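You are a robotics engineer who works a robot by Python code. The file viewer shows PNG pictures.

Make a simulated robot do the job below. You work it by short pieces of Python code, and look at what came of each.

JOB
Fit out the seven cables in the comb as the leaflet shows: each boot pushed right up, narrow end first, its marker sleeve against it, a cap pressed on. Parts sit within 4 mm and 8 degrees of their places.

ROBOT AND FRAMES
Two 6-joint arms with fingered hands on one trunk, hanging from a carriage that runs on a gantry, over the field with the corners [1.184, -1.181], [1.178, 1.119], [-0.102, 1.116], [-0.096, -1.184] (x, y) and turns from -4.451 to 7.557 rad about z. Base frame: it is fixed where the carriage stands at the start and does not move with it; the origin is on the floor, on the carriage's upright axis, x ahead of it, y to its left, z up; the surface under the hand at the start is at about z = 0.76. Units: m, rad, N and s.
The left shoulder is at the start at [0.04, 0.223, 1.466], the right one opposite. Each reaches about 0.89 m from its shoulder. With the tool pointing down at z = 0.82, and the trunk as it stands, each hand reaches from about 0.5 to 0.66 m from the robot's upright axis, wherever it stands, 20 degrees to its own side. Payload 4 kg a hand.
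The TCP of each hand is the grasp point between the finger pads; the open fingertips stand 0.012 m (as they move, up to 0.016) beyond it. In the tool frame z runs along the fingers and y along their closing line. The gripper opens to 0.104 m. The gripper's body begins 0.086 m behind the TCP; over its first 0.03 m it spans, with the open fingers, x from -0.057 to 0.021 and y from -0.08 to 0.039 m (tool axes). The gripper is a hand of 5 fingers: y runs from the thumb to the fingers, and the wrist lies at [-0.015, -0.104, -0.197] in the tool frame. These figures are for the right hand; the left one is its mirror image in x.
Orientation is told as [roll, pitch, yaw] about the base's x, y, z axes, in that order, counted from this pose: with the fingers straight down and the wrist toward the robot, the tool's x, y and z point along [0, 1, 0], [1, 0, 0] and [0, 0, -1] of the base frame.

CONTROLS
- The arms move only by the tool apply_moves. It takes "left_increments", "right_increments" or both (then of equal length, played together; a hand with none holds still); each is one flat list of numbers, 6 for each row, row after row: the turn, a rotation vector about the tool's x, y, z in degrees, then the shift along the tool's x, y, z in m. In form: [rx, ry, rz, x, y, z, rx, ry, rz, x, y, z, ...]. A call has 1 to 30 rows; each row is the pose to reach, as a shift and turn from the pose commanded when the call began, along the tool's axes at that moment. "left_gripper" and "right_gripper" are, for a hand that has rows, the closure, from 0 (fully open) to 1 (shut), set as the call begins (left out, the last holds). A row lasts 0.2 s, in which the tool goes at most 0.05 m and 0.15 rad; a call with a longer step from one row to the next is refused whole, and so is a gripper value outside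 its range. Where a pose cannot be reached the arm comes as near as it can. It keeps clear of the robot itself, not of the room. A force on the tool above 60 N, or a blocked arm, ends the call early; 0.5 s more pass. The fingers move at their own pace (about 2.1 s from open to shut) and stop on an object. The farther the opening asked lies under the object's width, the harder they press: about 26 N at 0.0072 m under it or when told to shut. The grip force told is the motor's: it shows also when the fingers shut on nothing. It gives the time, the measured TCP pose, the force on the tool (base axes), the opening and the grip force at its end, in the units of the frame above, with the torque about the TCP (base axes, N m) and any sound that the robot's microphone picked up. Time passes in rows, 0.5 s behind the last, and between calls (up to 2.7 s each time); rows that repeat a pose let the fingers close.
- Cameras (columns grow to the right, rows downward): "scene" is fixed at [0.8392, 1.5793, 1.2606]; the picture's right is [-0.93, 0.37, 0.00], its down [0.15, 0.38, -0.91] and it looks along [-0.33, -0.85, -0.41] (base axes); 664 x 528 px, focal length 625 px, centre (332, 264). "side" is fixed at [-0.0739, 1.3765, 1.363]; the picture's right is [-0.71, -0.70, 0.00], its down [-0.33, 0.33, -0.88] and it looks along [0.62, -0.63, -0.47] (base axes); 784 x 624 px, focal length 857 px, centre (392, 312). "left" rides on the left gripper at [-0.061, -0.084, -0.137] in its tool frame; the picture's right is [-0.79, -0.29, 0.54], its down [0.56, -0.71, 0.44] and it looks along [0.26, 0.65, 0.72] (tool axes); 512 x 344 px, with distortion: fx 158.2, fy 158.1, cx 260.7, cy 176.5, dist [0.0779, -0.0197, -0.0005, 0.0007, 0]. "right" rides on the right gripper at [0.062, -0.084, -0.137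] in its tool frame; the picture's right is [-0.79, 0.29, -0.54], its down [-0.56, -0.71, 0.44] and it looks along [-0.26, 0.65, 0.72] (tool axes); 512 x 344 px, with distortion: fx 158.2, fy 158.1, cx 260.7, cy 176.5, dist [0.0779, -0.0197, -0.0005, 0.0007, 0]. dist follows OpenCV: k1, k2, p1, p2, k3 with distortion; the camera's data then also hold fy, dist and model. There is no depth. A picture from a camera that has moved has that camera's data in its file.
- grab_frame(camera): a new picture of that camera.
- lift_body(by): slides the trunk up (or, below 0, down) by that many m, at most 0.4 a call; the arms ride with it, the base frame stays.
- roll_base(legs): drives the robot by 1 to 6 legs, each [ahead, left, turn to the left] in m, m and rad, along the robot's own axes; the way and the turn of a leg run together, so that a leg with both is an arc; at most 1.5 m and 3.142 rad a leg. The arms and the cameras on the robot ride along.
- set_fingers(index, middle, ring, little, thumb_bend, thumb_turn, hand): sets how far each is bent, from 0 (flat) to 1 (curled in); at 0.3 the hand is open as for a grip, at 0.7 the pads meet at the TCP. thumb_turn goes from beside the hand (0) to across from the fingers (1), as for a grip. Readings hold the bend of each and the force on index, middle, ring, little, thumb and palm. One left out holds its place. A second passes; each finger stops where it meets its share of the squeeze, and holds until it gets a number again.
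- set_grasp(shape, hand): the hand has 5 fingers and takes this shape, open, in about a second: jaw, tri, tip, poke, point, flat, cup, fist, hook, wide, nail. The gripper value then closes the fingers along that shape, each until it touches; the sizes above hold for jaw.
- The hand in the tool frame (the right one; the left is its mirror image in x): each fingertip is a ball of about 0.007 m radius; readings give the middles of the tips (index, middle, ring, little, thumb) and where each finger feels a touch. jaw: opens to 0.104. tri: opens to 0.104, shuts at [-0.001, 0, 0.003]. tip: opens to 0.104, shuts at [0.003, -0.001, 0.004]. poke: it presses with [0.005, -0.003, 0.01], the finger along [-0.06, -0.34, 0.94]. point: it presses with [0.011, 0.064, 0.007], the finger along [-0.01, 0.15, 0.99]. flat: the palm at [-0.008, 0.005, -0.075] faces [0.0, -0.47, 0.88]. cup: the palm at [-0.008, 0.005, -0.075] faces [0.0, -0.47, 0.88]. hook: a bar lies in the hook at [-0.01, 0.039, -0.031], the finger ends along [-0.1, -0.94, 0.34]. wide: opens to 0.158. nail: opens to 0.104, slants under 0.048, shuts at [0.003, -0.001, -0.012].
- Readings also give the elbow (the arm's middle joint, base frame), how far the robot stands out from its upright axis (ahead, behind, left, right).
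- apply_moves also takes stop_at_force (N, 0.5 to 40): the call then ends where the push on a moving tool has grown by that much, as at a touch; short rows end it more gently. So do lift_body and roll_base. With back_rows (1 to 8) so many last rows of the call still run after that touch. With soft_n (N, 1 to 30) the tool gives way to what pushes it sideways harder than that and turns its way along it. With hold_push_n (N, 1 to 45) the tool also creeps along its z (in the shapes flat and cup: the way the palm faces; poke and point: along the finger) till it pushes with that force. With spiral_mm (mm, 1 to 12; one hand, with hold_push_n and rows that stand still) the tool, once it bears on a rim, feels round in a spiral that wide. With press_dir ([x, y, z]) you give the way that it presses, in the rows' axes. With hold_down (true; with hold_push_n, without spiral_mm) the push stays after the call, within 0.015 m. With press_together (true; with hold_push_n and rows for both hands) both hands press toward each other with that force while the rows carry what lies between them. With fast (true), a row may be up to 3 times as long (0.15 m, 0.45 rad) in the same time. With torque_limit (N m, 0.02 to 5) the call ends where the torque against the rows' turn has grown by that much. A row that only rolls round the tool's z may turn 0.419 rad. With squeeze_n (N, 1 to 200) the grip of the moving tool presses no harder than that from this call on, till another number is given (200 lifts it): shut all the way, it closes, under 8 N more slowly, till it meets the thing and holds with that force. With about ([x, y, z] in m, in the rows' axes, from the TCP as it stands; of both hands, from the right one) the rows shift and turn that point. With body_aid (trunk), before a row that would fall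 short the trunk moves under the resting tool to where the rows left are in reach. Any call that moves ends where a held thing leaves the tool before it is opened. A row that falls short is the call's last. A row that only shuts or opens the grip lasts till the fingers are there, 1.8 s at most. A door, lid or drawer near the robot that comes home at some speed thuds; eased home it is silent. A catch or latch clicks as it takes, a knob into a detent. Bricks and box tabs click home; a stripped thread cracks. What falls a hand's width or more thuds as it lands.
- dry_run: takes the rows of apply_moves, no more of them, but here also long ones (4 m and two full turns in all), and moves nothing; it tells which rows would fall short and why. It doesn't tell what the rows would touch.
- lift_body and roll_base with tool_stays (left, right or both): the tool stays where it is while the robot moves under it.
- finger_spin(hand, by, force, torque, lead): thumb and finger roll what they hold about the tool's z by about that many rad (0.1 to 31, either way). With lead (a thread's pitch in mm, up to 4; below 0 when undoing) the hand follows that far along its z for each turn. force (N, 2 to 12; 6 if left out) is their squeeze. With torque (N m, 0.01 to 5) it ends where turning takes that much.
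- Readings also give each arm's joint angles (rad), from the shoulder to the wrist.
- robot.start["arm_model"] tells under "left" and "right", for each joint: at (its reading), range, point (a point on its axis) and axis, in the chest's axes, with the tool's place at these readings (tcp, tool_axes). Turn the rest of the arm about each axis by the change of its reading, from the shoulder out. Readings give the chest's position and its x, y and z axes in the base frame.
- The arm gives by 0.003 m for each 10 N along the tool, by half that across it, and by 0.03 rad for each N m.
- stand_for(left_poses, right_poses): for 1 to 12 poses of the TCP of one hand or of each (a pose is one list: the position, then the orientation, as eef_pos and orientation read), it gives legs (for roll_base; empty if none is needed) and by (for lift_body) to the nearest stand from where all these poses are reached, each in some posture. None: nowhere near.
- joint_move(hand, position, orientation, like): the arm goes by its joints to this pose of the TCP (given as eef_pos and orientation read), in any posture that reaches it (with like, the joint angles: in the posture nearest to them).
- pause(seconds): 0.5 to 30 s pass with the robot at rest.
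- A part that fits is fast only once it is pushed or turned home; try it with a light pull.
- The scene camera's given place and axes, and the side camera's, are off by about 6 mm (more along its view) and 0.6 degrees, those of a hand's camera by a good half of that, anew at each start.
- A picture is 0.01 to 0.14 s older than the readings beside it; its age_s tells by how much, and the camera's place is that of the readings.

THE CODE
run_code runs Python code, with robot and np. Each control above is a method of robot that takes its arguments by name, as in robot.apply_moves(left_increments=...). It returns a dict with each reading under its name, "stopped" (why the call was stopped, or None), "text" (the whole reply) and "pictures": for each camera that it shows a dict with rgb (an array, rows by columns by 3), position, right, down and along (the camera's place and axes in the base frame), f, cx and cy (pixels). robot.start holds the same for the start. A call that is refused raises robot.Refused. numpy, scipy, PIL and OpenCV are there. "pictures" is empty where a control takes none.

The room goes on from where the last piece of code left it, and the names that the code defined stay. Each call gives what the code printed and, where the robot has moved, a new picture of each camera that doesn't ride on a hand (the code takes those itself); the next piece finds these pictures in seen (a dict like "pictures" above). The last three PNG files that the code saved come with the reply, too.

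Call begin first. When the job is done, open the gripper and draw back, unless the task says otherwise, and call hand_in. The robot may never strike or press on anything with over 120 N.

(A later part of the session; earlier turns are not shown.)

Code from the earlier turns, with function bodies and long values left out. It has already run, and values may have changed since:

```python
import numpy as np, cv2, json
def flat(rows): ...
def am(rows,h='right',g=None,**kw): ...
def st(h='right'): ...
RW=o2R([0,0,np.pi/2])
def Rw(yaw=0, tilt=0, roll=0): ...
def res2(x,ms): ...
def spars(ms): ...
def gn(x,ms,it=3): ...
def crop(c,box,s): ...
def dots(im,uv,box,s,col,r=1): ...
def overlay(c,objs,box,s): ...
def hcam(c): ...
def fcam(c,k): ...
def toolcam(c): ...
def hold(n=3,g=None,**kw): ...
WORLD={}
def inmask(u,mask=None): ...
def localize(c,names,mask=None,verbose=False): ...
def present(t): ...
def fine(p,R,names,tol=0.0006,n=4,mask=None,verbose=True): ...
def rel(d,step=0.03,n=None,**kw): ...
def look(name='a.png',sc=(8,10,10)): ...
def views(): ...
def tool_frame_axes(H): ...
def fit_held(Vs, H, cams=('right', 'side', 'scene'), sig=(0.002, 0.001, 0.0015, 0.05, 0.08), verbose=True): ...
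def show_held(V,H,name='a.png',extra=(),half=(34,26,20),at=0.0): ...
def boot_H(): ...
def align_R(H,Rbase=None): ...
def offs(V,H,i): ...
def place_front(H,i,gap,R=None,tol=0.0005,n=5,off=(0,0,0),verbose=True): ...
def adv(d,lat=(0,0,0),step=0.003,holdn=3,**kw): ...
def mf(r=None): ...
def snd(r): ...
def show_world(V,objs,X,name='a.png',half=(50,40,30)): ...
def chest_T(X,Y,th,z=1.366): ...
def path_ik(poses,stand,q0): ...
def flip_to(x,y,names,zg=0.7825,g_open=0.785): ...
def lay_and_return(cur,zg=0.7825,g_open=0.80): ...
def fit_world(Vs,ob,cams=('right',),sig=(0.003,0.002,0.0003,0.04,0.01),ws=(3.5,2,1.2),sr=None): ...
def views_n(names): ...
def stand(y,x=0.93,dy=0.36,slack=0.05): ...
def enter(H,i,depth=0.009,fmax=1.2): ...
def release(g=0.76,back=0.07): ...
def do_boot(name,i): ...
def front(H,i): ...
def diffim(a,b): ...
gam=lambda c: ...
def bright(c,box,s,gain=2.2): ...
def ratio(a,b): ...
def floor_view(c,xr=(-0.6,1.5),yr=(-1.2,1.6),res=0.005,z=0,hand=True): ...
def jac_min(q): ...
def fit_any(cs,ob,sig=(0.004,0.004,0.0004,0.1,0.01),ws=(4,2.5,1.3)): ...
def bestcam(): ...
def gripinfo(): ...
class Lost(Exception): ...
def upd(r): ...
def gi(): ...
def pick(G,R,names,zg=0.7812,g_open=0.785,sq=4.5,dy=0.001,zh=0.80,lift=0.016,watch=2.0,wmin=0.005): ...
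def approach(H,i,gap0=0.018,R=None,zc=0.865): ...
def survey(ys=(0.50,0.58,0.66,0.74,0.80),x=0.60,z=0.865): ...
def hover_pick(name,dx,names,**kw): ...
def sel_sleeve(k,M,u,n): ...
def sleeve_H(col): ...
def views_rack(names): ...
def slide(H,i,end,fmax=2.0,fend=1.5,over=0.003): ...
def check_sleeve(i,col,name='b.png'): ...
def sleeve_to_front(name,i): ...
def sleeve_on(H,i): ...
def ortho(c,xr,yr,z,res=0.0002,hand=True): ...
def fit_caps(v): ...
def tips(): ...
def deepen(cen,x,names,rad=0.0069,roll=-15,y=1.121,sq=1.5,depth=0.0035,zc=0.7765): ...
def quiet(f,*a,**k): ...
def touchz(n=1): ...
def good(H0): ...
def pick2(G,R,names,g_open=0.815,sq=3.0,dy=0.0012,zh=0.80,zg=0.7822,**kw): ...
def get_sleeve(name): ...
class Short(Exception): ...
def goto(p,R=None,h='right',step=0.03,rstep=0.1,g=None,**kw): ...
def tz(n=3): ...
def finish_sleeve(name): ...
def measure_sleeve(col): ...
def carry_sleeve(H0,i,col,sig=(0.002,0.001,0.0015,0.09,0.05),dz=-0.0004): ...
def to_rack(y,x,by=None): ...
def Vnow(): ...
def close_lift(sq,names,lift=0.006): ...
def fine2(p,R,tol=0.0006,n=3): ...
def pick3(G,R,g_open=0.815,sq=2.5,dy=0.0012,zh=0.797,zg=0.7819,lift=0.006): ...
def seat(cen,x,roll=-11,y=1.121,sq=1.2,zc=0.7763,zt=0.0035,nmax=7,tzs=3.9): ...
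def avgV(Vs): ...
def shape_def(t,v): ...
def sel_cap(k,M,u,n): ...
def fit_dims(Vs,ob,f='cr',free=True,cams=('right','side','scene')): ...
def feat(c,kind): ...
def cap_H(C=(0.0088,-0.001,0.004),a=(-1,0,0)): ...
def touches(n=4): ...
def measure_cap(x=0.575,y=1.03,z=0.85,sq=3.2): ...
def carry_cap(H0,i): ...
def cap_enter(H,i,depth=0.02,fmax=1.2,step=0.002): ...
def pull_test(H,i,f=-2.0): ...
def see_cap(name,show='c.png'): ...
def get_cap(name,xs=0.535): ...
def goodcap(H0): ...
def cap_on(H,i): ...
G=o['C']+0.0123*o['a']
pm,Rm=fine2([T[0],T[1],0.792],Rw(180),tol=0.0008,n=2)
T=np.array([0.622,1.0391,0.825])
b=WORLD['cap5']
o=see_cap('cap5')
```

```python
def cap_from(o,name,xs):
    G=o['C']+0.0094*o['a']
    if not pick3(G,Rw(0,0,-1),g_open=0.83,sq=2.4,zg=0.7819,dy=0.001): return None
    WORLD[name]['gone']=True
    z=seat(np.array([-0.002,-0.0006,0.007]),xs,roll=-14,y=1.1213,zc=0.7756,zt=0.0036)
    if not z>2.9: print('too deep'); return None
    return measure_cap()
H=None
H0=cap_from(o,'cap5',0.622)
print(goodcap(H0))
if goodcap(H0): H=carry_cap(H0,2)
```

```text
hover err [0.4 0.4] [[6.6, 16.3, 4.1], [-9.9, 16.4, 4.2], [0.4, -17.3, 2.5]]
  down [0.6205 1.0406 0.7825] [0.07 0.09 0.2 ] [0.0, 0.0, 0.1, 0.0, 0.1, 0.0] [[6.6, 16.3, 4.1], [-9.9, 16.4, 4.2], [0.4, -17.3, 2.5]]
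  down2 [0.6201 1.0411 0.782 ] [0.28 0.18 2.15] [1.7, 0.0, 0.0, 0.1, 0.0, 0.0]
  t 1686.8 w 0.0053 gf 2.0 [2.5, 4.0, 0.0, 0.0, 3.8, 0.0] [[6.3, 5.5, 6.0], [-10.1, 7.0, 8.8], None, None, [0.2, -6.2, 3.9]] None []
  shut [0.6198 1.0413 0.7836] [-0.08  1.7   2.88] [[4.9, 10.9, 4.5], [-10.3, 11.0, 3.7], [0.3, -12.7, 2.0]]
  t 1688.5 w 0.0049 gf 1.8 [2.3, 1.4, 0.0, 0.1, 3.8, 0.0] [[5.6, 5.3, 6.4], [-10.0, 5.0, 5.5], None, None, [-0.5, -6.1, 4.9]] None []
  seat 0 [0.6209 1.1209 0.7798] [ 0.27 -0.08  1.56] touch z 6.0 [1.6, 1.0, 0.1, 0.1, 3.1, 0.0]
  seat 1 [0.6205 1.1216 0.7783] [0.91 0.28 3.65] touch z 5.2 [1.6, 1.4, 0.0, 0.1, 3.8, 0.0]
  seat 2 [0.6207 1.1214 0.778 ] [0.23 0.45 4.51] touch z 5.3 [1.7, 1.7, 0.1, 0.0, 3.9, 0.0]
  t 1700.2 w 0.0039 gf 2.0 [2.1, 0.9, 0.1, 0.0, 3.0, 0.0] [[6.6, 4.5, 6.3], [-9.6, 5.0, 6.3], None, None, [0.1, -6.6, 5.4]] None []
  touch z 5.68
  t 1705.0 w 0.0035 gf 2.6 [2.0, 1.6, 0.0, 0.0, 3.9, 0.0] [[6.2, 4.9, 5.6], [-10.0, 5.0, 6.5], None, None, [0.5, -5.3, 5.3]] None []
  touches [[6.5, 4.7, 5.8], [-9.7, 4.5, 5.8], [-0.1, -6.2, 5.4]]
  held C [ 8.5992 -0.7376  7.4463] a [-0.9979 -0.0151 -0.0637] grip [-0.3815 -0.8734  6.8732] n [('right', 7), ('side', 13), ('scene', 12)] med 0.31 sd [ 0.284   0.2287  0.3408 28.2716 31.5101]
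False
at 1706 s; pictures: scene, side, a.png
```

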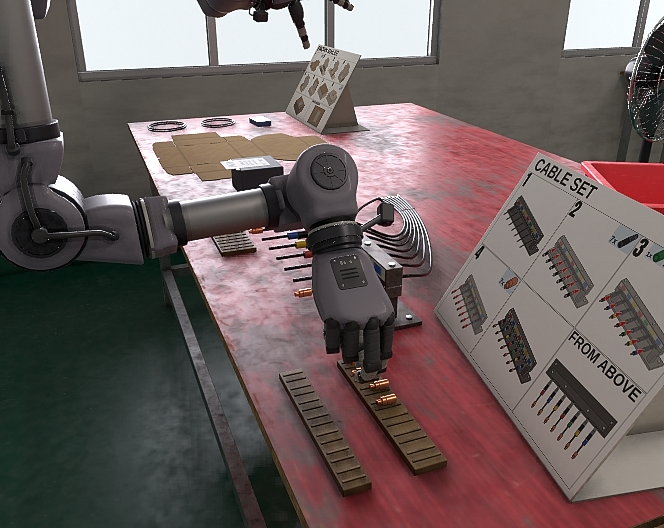

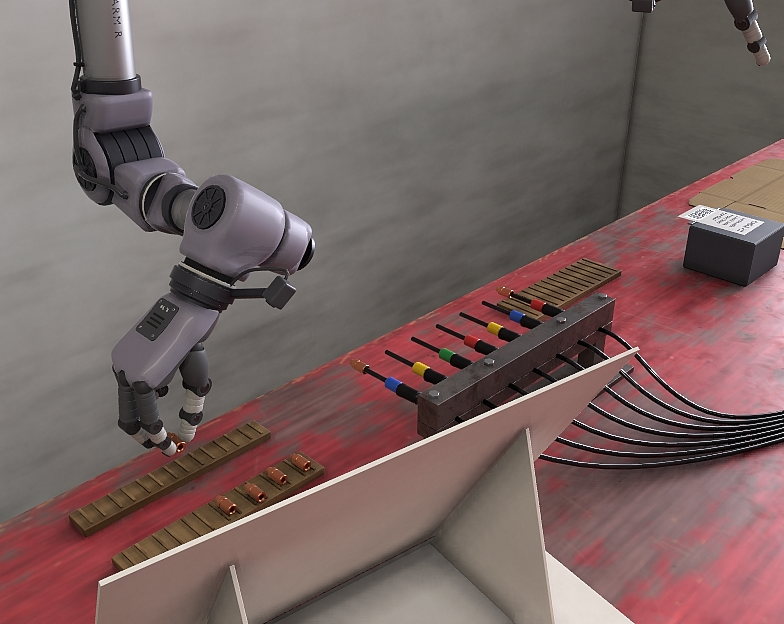

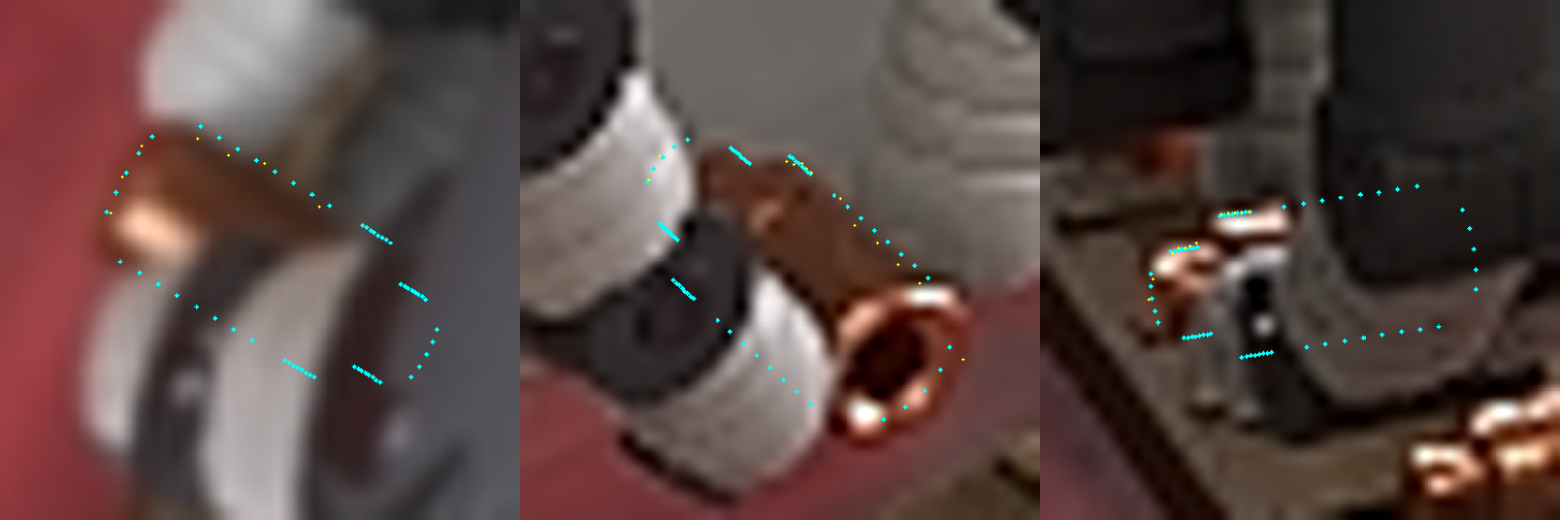

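```python
def seat(cen,x,roll=-11,y=1.121,sq=1.2,zc=0.7763,zt=0.0035,nmax=9,tzs=3.9,fmax=6.5):
    R=Rw(0,0,roll); T=np.array([x,y,zc+0.006])-R@cen
    goto(T,R,step=0.012,rstep=0.05); hold(2)
    for k in range(2):
        c,p,Rm=bestcam(); e=T-p
        if np.abs(e[1:]).max()<0.0008: break
        rel(e); hold(1)
    c,p,Rm=bestcam(); d=np.array([x,y,zc+0.0003])-(p+Rm@cen)
    rel([0,0.5*d[1],d[2]],step=0.002,stop_at_force=3); hold(3,g=1.0,squeeze_n=sq)
    ct=np.array([cen[0],cen[1],zt]); fm=0
    for k in range(nmax):
        r=am([[0,0,0,0,0,0.001]]*4,stop_at_force=6); f=mf()
        c,p,Rm=bestcam(); P=p+Rm@ct; z=tz(2); print('  seat',k,P.round(4),f,'touch z',round(z,1),r['right_finger forces'])
        if P[2]<zc+0.0006 or f[2]>fmax or r['stopped'] or (fm>1.3 and f[2]<fm-0.6 and z<4.4) or (z<tzs and P[2]<zc+0.0018): break
        fm=max(fm,f[2])
    hold(2,g=1.0,squeeze_n=1.8)
    rel([0,0,0.006],step=0.002); z=tz(3); gripinfo(); print('  touch z',round(z,2)); return z
hold(1,g=1.0,squeeze_n=2.4)
goto([0.622,1.08,0.795],RW,step=0.012)
z=seat(np.array([-0.002,-0.0006,0.0078]),0.622,roll=-14,y=1.1213,zc=0.7756,zt=0.0036,sq=1.0)
```

```text
seat 0 [0.622  1.1223 0.7782] [ 0.26 -0.14  1.18] touch z 5.6 [1.4, 0.8, 0.0, 0.1, 2.8, 0.0]
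  seat 1 [0.6215 1.1229 0.7784] [ 0.25 -0.36  2.  ] touch z 5.9 [1.5, 0.9, 0.0, 0.1, 3.3, 0.1]
  seat 2 [0.6218 1.1235 0.7786] [ 0.46 -0.81  3.98] touch z 4.8 [1.4, 0.8, 0.1, 0.1, 4.5, 0.1]
  seat 3 [0.6218 1.1235 0.7786] [ 0.67 -0.8   4.52] touch z 4.9 [1.4, 0.8, 0.0, 0.0, 4.3, 0.0]
  seat 4 [0.6228 1.1225 0.7772] [-0.1  -0.33  5.5 ] touch z 4.7 [1.5, 1.1, 0.0, 0.0, 5.0, 0.1]
  seat 5 [0.6217 1.1226 0.7755] [ 0.24 -0.52  3.31] touch z 3.4 [1.7, 1.2, 0.0, 0.0, 3.7, 0.0]
  t 1725.1 w 0.0052 gf 2.1 [1.9, 1.6, 0.0, 0.1, 3.5, 0.0] [[5.8, 4.6, 4.5], [-10.5, 4.8, 4.2], None, None, [-1.2, -7.8, 3.6]] None []
  touch z 3.74
at 1725 s; pictures: scene, side
```

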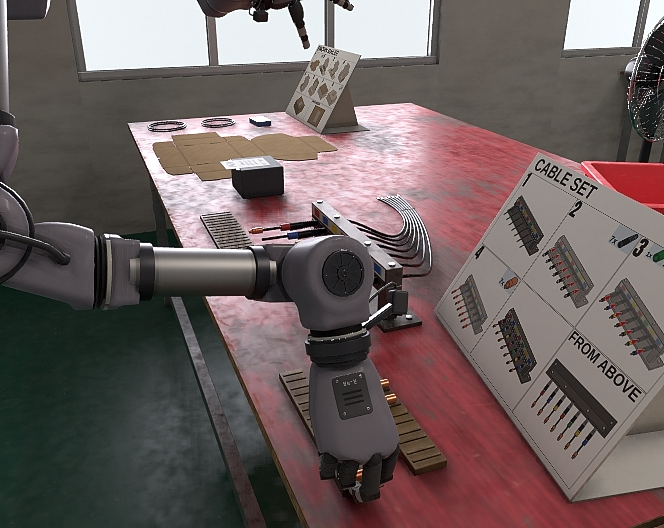

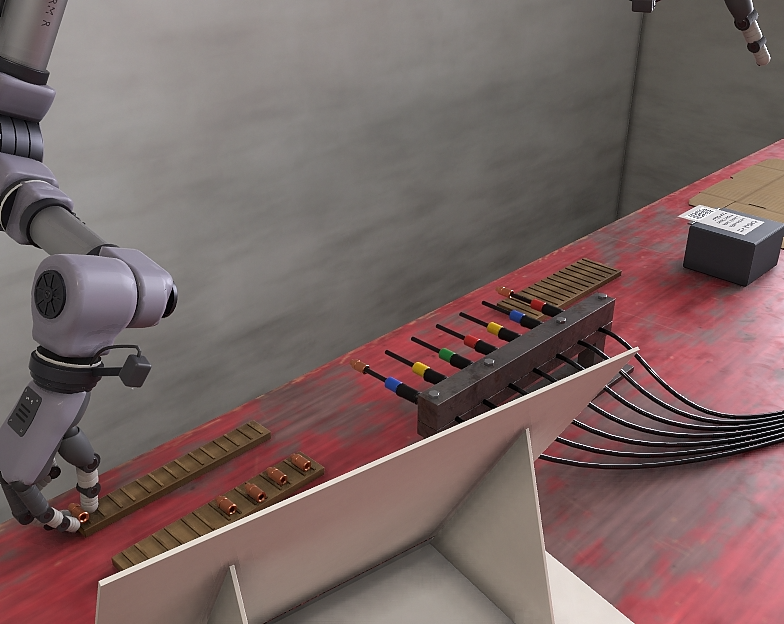

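```python
H=None
H0=measure_cap(sq=2.8); print(goodcap(H0))
if goodcap(H0): H=carry_cap(H0,2)
```

```text
t 1730.1 w 0.0052 gf 2.7 [2.4, 2.2, 0.1, 0.1, 4.4, 0.0] [[6.5, 5.8, 3.8], [-10.4, 4.9, 4.3], None, None, [0.6, -6.3, 4.2]] None []
  touches [[7.0, 6.0, 4.2], [-10.0, 5.1, 5.1], [0.0, -6.1, 4.1]]
  held C [ 9.2408 -1.1939  3.9847] a [-0.9995 -0.0252 -0.02  ] grip [ 0.2454 -1.4204  3.805 ] n [('right', 7), ('side', 16), ('scene', 11)] med 0.27 sd [ 0.31    0.191   0.2685 24.9463 24.6821]
True
  t 1738.5 w 0.0034 gf 2.8 [2.5, 2.0, 0.0, 0.0, 4.6, 0.0] [[6.3, 5.6, 5.2], [-10.1, 5.2, 4.6], None, None, [0.1, -6.9, 3.6]] None []
  held C [ 9.049  -1.2928  4.3982] a [-0.9995 -0.0227 -0.0226] grip [ 0.0536 -1.4971  4.1945] n [('right', 8), ('side', 5)] med 0.29 sd [ 0.3188  0.2756  0.3712 27.7583 28.4571]
(np.float64(0.003936145998981324), array([0.    , 0.0002, 0.0002]), array([-0.0004,  0.1576,  0.1326]))
at 1740 s; pictures: scene, side, a.png, b.png
```

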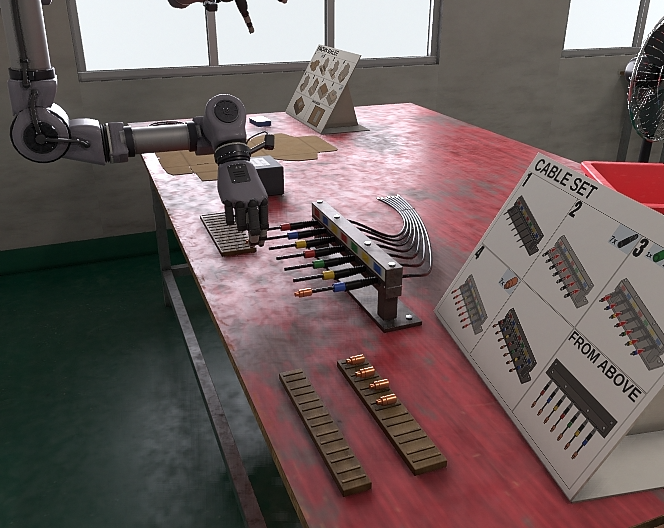

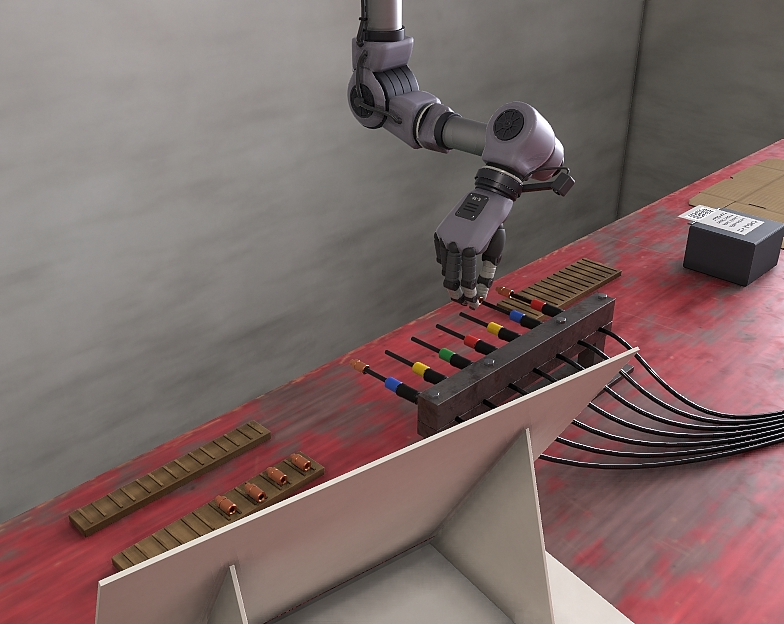

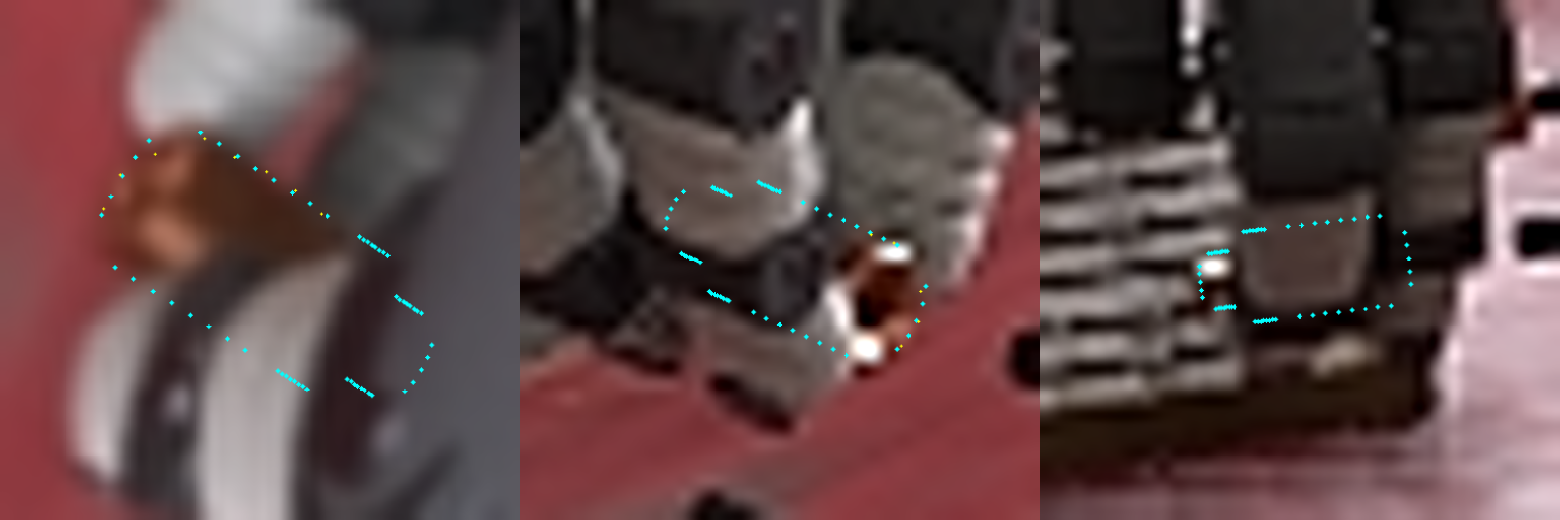

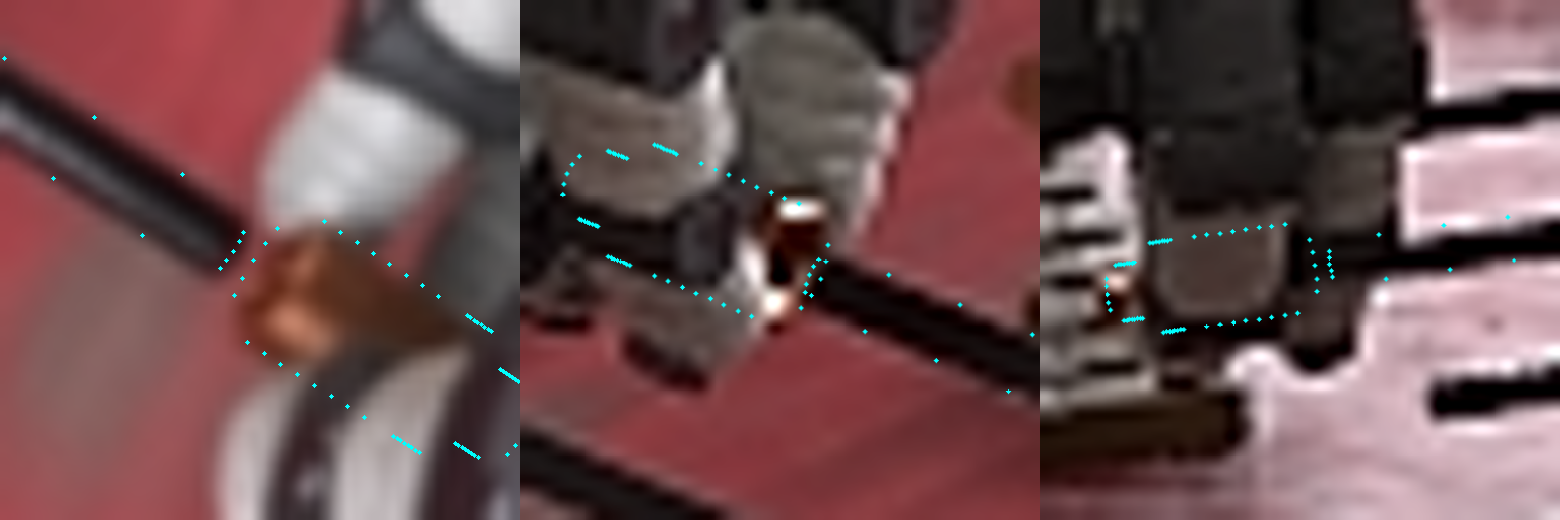

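```python
print(cap_on(H,2))
```

```text
in 1.4 [-0.3  0.2] [ 0.1  -0.27 -0.02] [2.3, 2.3, 0.0, 0.0, 4.6, 0.0]
  in -1.1 [-0.5 -0. ] [ 0.29  0.08 -0.31] [2.6, 1.8, 0.1, 0.0, 4.5, 0.0]
  in -2.5 [-0.8 -0.1] [-0.29  0.25  0.1 ] [2.7, 1.9, 0.1, 0.1, 4.2, 0.0]
  in -4.5 [ 0.2 -0. ] [ 0.31 -0.42  0.51] [2.0, 1.7, 0.1, 0.1, 4.2, 0.1]
  in -7.1 [ 0.1 -0. ] [-0.13  0.16  0.06] [2.2, 1.9, 0.0, 0.1, 4.2, 0.0]
  in -9.4 [0.1 0. ] [ 0.19 -0.17 -0.1 ] [2.2, 2.0, 0.0, 0.1, 4.2, 0.0]
  in -12.0 [-0.   0.2] [-0.36 -0.07  0.57] [2.1, 2.0, 0.0, 0.1, 4.1, 0.0]
  in -14.1 [-0.2  0.2] [ 0.82 -0.27  0.74] [2.3, 1.9, 0.1, 0.1, 4.5, 0.0]
  in -14.9 [ 0.  -0.3] [3.44 0.08 0.66] [2.2, 2.6, 0.0, 0.1, 4.8, 0.0]
  t 1752.4 w 0.0031 gf 19.7 [10.0, 9.9, 0.1, 0.0, 20.7, 0.0] [[7.0, 6.5, 4.2], [-9.5, 4.7, 4.4], None, None, [0.6, -6.1, 2.9]] None []
  press -15.1 [-0.4 -0.4] [ 5.47 -0.78 -0.21] [10.0, 9.9, 0.0, 0.0, 20.4, 0.0]
  press -15.7 [-0.4 -0.4] [ 7.66 -0.93  1.24] [9.8, 9.9, 0.0, 0.1, 20.7, 0.0]
  SOUND [('heard', 'snap')]
  press -16.2 [-0.6 -0.5] [ 9.04 -0.58  0.77] [9.6, 10.2, 0.0, 0.1, 20.5, 0.0]
  pull -15.0 [-0.4 -0.4] [ 5.79 -1.1   1.61] []
  pull -13.8 [-0.5 -0. ] [ 2.1  -0.66  0.78] []
  pull -13.3 [-0.2 -0.2] [-1.03 -1.09  0.21] []
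  pull -13.1 [-0.5 -0. ] [-3.65 -0.65 -0.98] []
True
at 1766 s; pictures: scene, side, c.png
```

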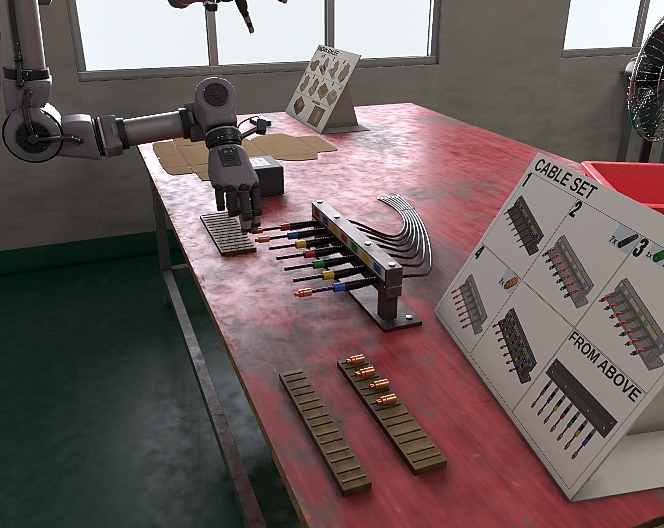

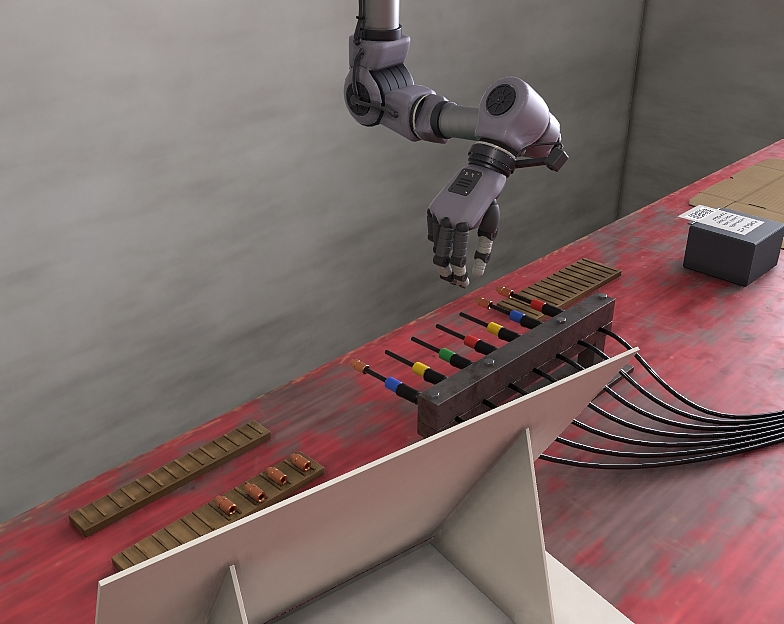

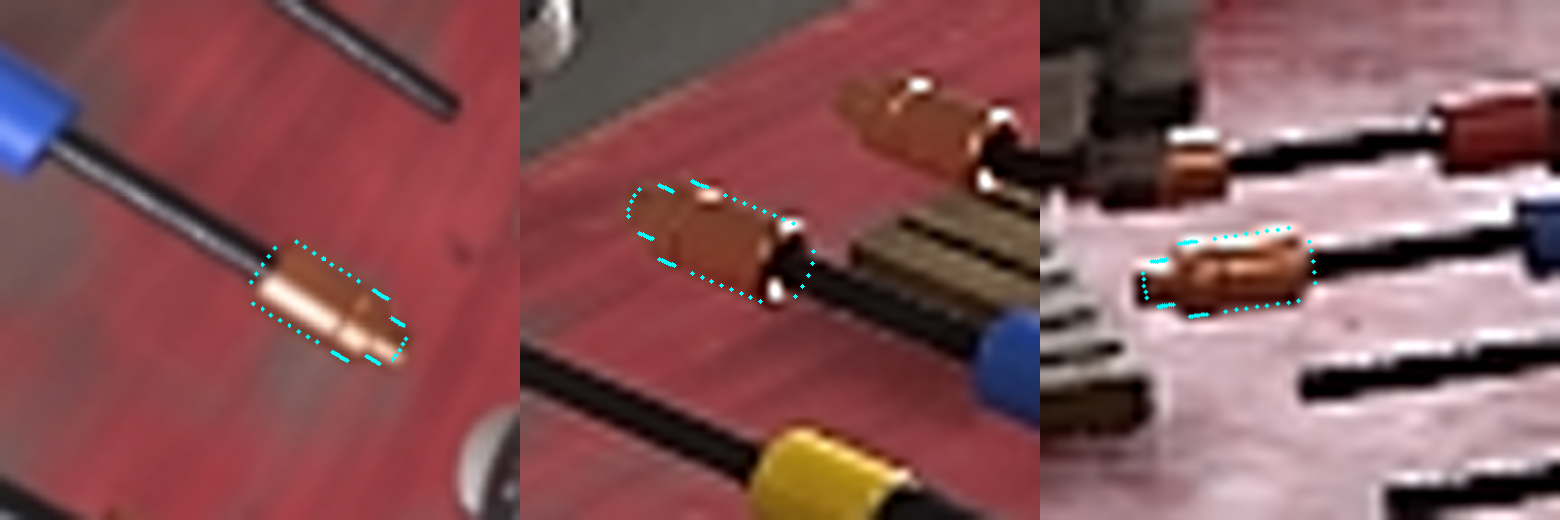

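```python
def cap_from(o,name,xs):
    G=o['C']+0.0094*o['a']
    if not pick3(G,Rw(0,0,-1),g_open=0.83,sq=2.3,zg=0.7819,dy=0.001): return None
    WORLD[name]['gone']=True
    z=seat(np.array([-0.002,-0.0006,0.007]),xs,roll=-14,y=1.1213,zc=0.7756,zt=0.0036)
    if z>4.7: z=seat(np.array([-0.002,-0.0006,0.007]),xs,roll=-14,y=1.1213,zc=0.7756,zt=0.003,sq=1.0)
    if not 2.9<z<4.8: print('bad depth'); return None
    return measure_cap(sq=3.0)
def get_cap(name,xs=0.535):
    b=WORLD[name]; to_rack(b['C'][1],b['C'][0]+0.025)
    o=see_cap(name)
    if np.linalg.norm(o['C']-b['C'])>0.003 or abs(o['a'][1])>0.08: print('cap not as expected'); return None
    return cap_from(o,name,xs)
H=None
H0=get_cap('cap4'); print(goodcap(H0))
if goodcap(H0): H=carry_cap(H0,3)
```

```text
fit [0.5208 1.0067 0.7753] [ 1.      0.0047 -0.0055] [0.0063 0.0212 0.0038 0.0257 0.0061] [('right', 36), ('side', 36), ('scene', 34)] 0.49
  hover err [-1.3  0.4] [[6.6, 16.4, 3.6], [-10.0, 16.0, 4.1], [1.1, -16.5, 2.8]]
  down [0.5306 1.0081 0.7835] [0.09 0.21 0.17] [0.0, 0.1, 0.0, 0.2, 0.1, 0.0] [[6.6, 16.4, 3.6], [-10.0, 16.0, 4.1], [1.1, -16.5, 2.8]]
  down2 [0.5308 1.008  0.782 ] [0.15 0.12 0.91] [0.1, 0.0, 0.1, 0.1, 0.6, 0.0]
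  t 1782.6 w 0.0059 gf 2.2 [1.3, 3.2, 0.0, 0.1, 2.9, 0.0] [[7.2, 6.4, 5.2], [-9.4, 8.0, 8.1], None, None, [0.7, -5.5, 5.6]] None []
  shut [0.53   1.0079 0.7832] [-0.14  0.94  2.37] [[5.9, 11.0, 3.6], [-10.7, 11.6, 4.7], [-0.3, -12.3, 3.0]]
  t 1784.4 w 0.0057 gf 1.9 [1.5, 1.2, 0.1, 0.1, 2.6, 0.0] [[7.0, 6.8, 6.5], [-9.8, 5.2, 5.9], None, None, [-0.3, -6.6, 5.5]] None []
  seat 0 [0.536  1.122  0.7789] [ 0.3  -0.29  2.4 ] touch z 5.3 [0.9, 0.9, 0.0, 0.0, 2.7, 0.0]
  seat 1 [0.5359 1.1215 0.778 ] [0.55 0.14 2.84] touch z 4.9 [0.9, 1.2, 0.0, 0.0, 3.1, 0.0]
  seat 2 [0.5358 1.1212 0.7778] [0.16 0.02 2.65] touch z 4.8 [1.1, 0.9, 0.0, 0.1, 2.9, 0.0]
  seat 3 [0.5354 1.1204 0.776 ] [ 0.09 -1.04  2.71] touch z 4.2 [1.1, 0.6, 0.0, 0.0, 3.3, 0.0]
  t 1799.7 w 0.0088 gf 2.1 [1.4, 1.0, 0.1, 0.1, 2.3, 0.0] [[7.3, 6.1, 4.3], [-10.4, 5.6, 3.1], None, None, [-0.3, -7.3, 4.3]] None []
  touch z 4.24
  t 1804.4 w 0.0063 gf 2.9 [1.8, 1.4, 0.0, 0.1, 3.1, 0.0] [[7.6, 6.2, 4.4], [-10.3, 4.6, 4.3], None, None, [-0.4, -5.8, 3.8]] None []
  touches [[7.0, 5.9, 5.2], [-10.0, 5.4, 3.6], [0.1, -6.1, 3.8]]
  held C [ 9.0812 -1.2979  5.0283] a [-0.9999 -0.0115 -0.0117] grip [ 0.0824 -1.4018  4.9234] n [('right', 6), ('side', 16), ('scene', 12)] med 0.38 sd [ 0.2855  0.1952  0.277  27.533  26.6081]
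True
  t 1812.0 w 0.0074 gf 3.1 [2.1, 1.7, 0.0, 0.0, 3.7, 0.0] [[6.7, 5.8, 4.9], [-10.4, 4.3, 3.7], None, None, [-0.6, -6.6, 4.6]] None []
  held C [ 8.8211 -0.8285  4.7237] a [-0.9998 -0.0169 -0.0062] grip [-0.1774 -0.981   4.6678] n [('right', 8), ('side', 5)] med 0.42 sd [ 0.3202  0.2954  0.4219 27.7098 28.681 ]
(np.float64(0.0045124430887591846), array([0.    , 0.0001, 0.0003]), array([-0.0003,  0.0599,  0.2944]))
at 1813 s; pictures: scene, side, c.png, a.png, b.png
```

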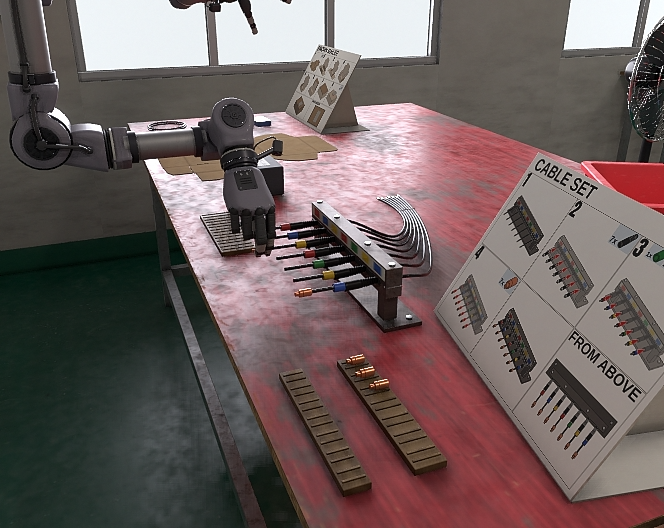

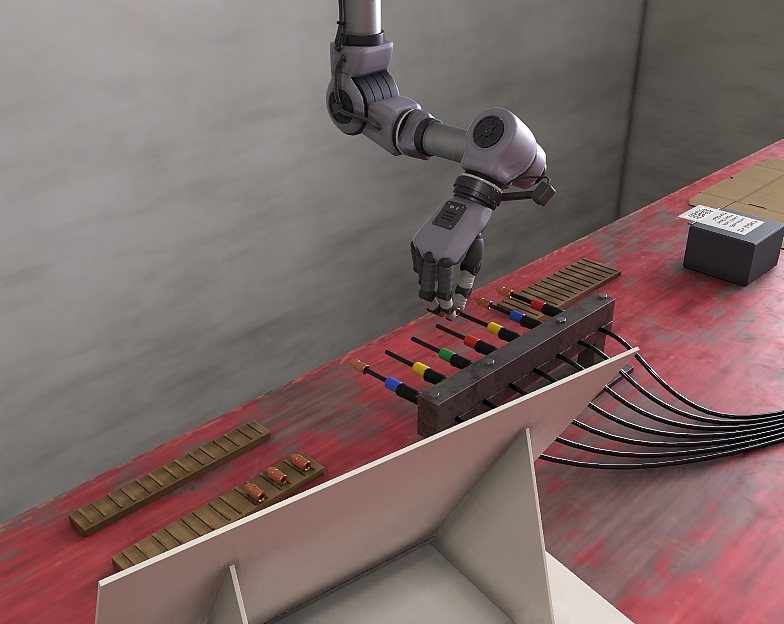

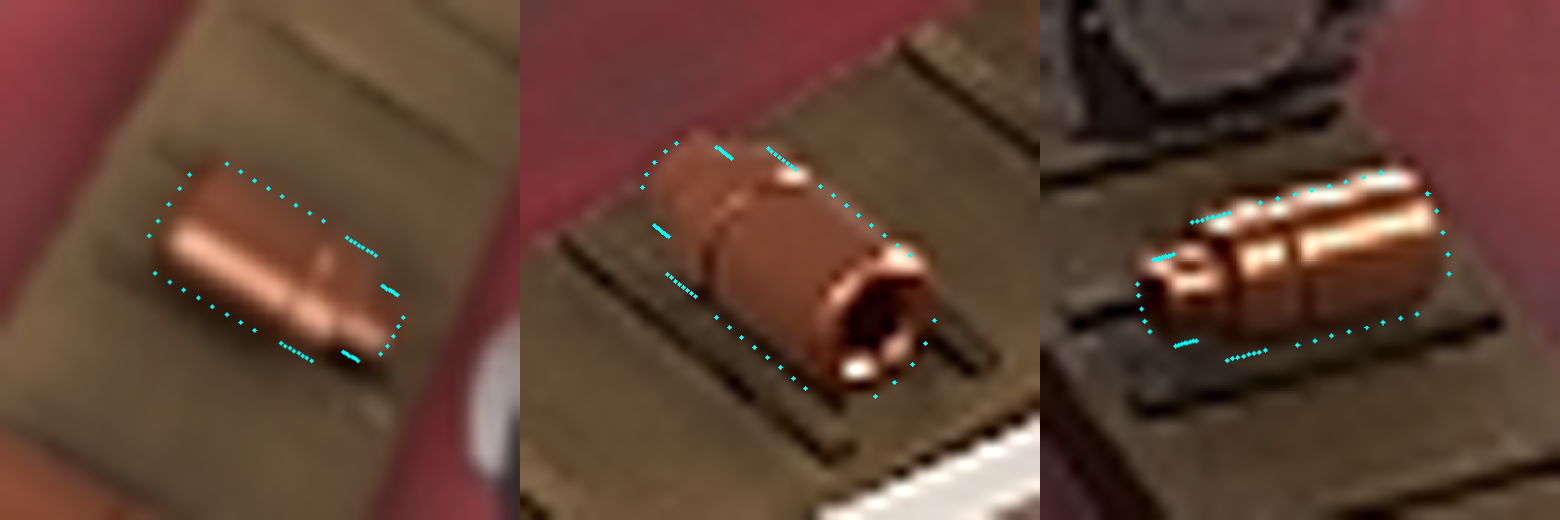

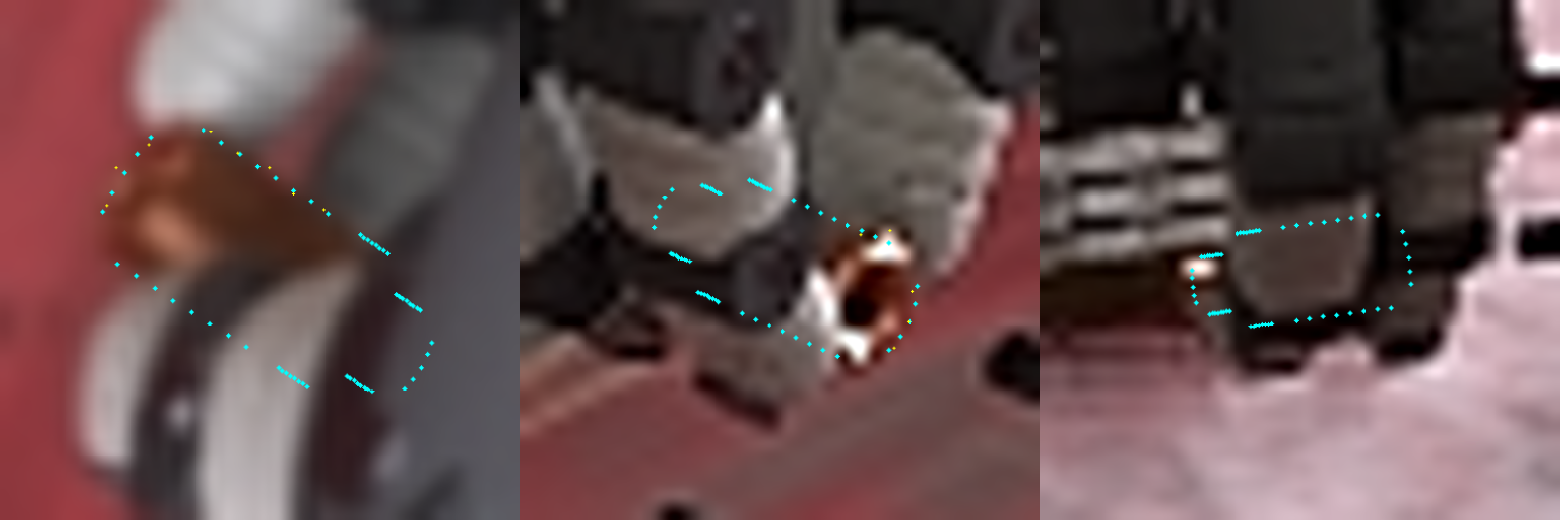

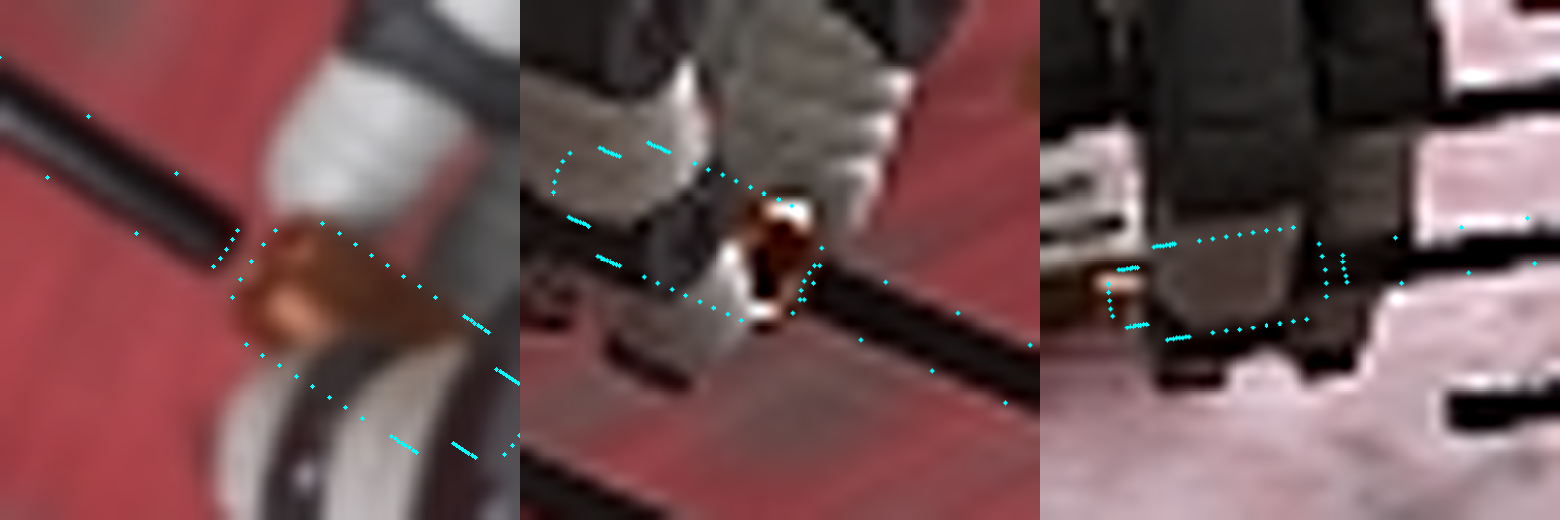

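```python
print(cap_on(H,3))
```

```text
in 1.8 [-0.1  0.2] [-0.25  0.22  0.  ] [2.1, 1.6, 0.0, 0.1, 3.7, 0.0]
  in 0.5 [-0.6  0.2] [-0.17  0.17 -0.38] [2.1, 1.6, 0.0, 0.0, 3.7, 0.1]
  in -2.1 [0.1 0.2] [ 0.55 -0.62 -0.11] [1.7, 1.5, 0.0, 0.0, 3.6, 0.0]
  in -3.7 [0.5 0.3] [ 0.09 -0.73 -0.62] [1.4, 1.5, 0.1, 0.0, 3.9, 0.1]
  in -5.7 [0.5 0.1] [ 0.77 -1.22  0.05] [1.5, 1.4, 0.0, 0.1, 3.9, 0.0]
  in -8.2 [0.2 0.5] [ 0.19 -0.32 -0.6 ] [1.8, 1.3, 0.0, 0.0, 3.5, 0.1]
  in -11.2 [-0.1  0.5] [ 0.22  0.01 -0.16] [2.1, 1.6, 0.0, 0.0, 3.6, 0.0]
  in -13.3 [-0.2 -0.2] [1.09 0.19 0.65] [2.3, 1.8, 0.0, 0.0, 3.7, 0.1]
  in -14.5 [-0.2 -0.2] [2.9  0.18 0.83] [1.9, 2.1, 0.1, 0.0, 3.8, 0.0]
  t 1825.9 w 0.0053 gf 18.9 [8.2, 9.3, 0.0, 0.0, 17.6, 0.1] [[6.1, 6.4, 5.0], [-9.9, 5.3, 4.1], None, None, [-1.4, -6.1, 3.9]] None []
  press -15.0 [-0.3 -0.3] [ 4.65 -0.73  1.56] [9.1, 9.9, 0.0, 0.0, 19.6, 0.0]
  press -15.2 [-0.2 -0.4] [ 6.62 -0.8   2.31] [9.3, 9.9, 0.0, 0.0, 19.6, 0.1]
  press -15.3 [-0.2 -0.6] [ 8.11 -1.55  2.95] [8.9, 9.6, 0.1, 0.0, 20.1, 0.0]
  SOUND [('heard', 'snap')]
  press -15.6 [-0.1 -0.5] [ 9.99 -0.54  3.17] [8.9, 10.0, 0.1, 0.1, 19.6, 0.0]
  pull -14.9 [-0.1 -0.5] [ 6.26 -1.12  2.38] []
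  pull -13.9 [-0.2 -0.1] [ 3.17 -1.25  2.13] []
  pull -13.3 [-0.2 -0. ] [ 0.05 -1.93  2.48] []
  pull -13.0 [-0.3  0.3] [-3.69 -0.49 -0.12] []
True
at 1840 s; pictures: scene, side, c.png
```

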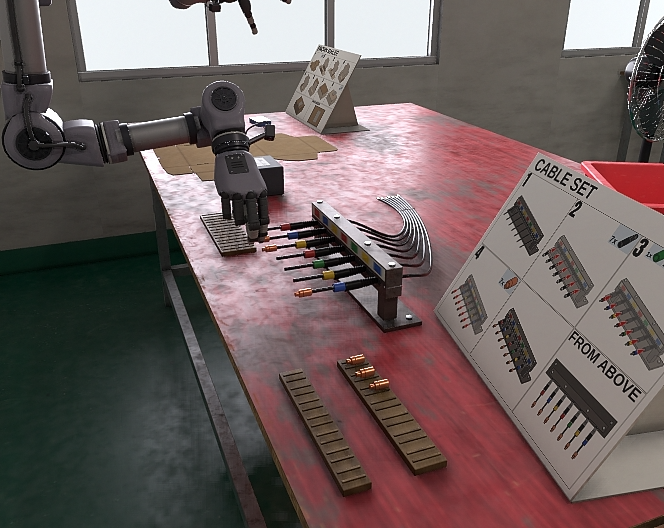

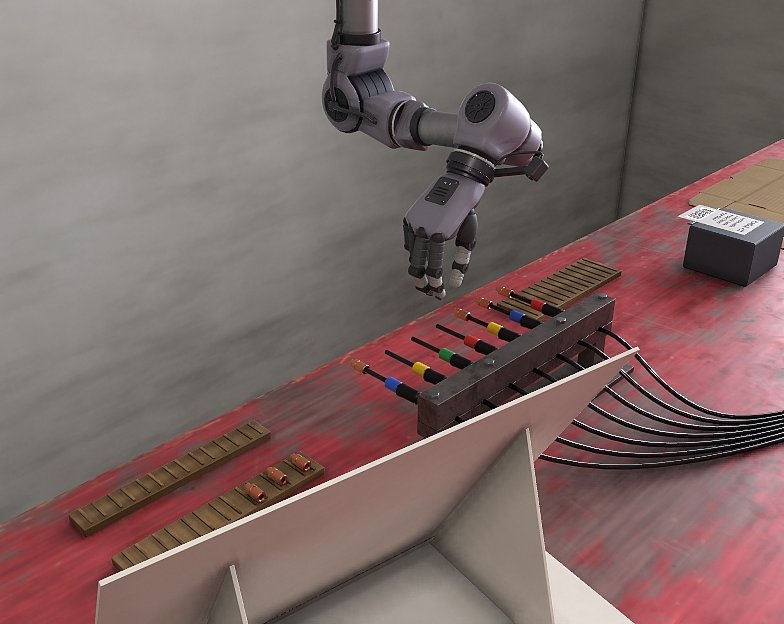

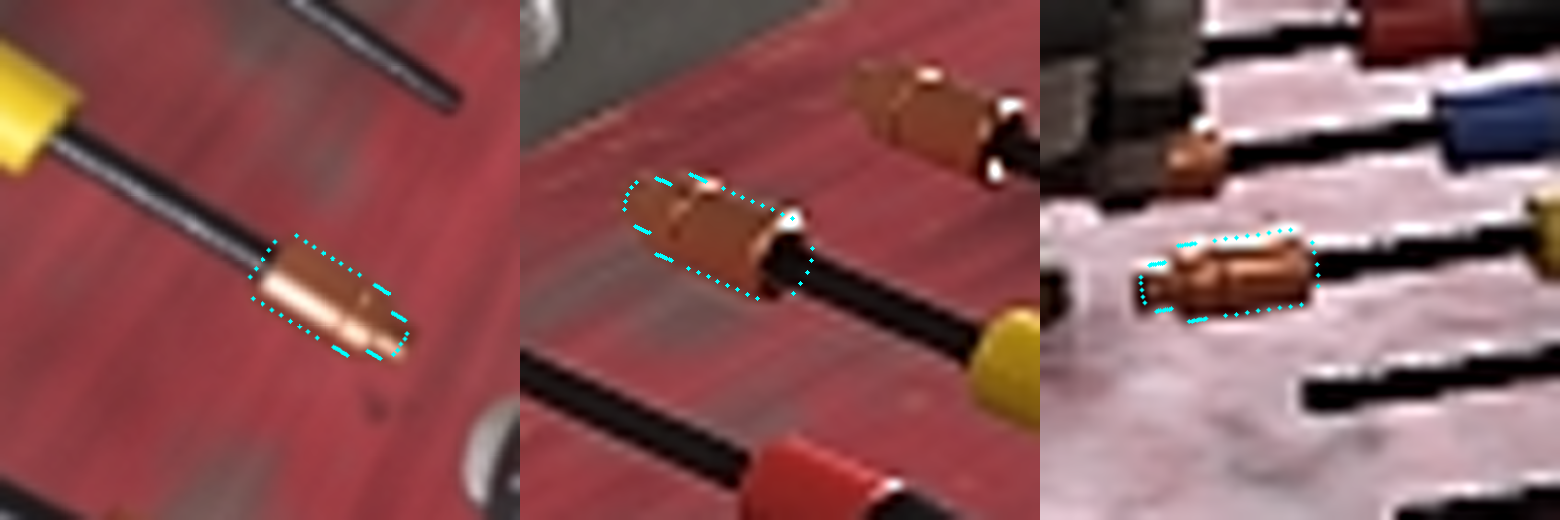

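```python
H=None
H0=get_cap('cap3'); print(goodcap(H0))
if goodcap(H0): H=carry_cap(H0,4)
```

```text
fit [0.515  0.9737 0.7754] [ 1.      0.0016 -0.0023] [0.0063 0.0212 0.0038 0.0257 0.0061] [('right', 37), ('side', 34), ('scene', 25)] 0.68
  hover err [-0.8  0.2] [[7.2, 16.5, 4.8], [-10.2, 16.9, 3.6], [-0.1, -16.7, 2.8]]
  down [0.5249 0.9743 0.7827] [0.14 0.18 0.16] [0.2, 0.0, 0.1, 0.1, 0.1, 0.0] [[7.3, 15.8, 2.9], [-10.2, 16.9, 3.6], [-0.1, -16.7, 2.8]]
stopped in row 2 (right hand): the held thing left the tool; the commanded pose is now the measured one
Traceback (most recent call last):
  File "code119", line 25, in pick3
    r=rel([0,0,-0.0008]); r=hold(3); print('  down2',bestcam()[1],mf(),r['right_finger forces'])
                            ~~~~^^^
  File "code20", line 8, in hold
    def hold(n=3,g=None,**kw): return am([[0]*6]*n,g=g,**kw)
                                      ~~^^^^^^^^^^^^^^^^^^^^
  File "code6", line 20, in am
    r=upd(robot.apply_moves(**a,**kw))
  File "code68", line 7, in upd
    print(r['stopped']); raise Lost(r['stopped'])
                         ^^^^^^^^^^^^^^^^^^^^^^^^
Lost: stopped in row 2 (right hand): the held thing left the tool; the commanded pose is now the measured one
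at 1855 s; pictures: scene, side, c.png
```

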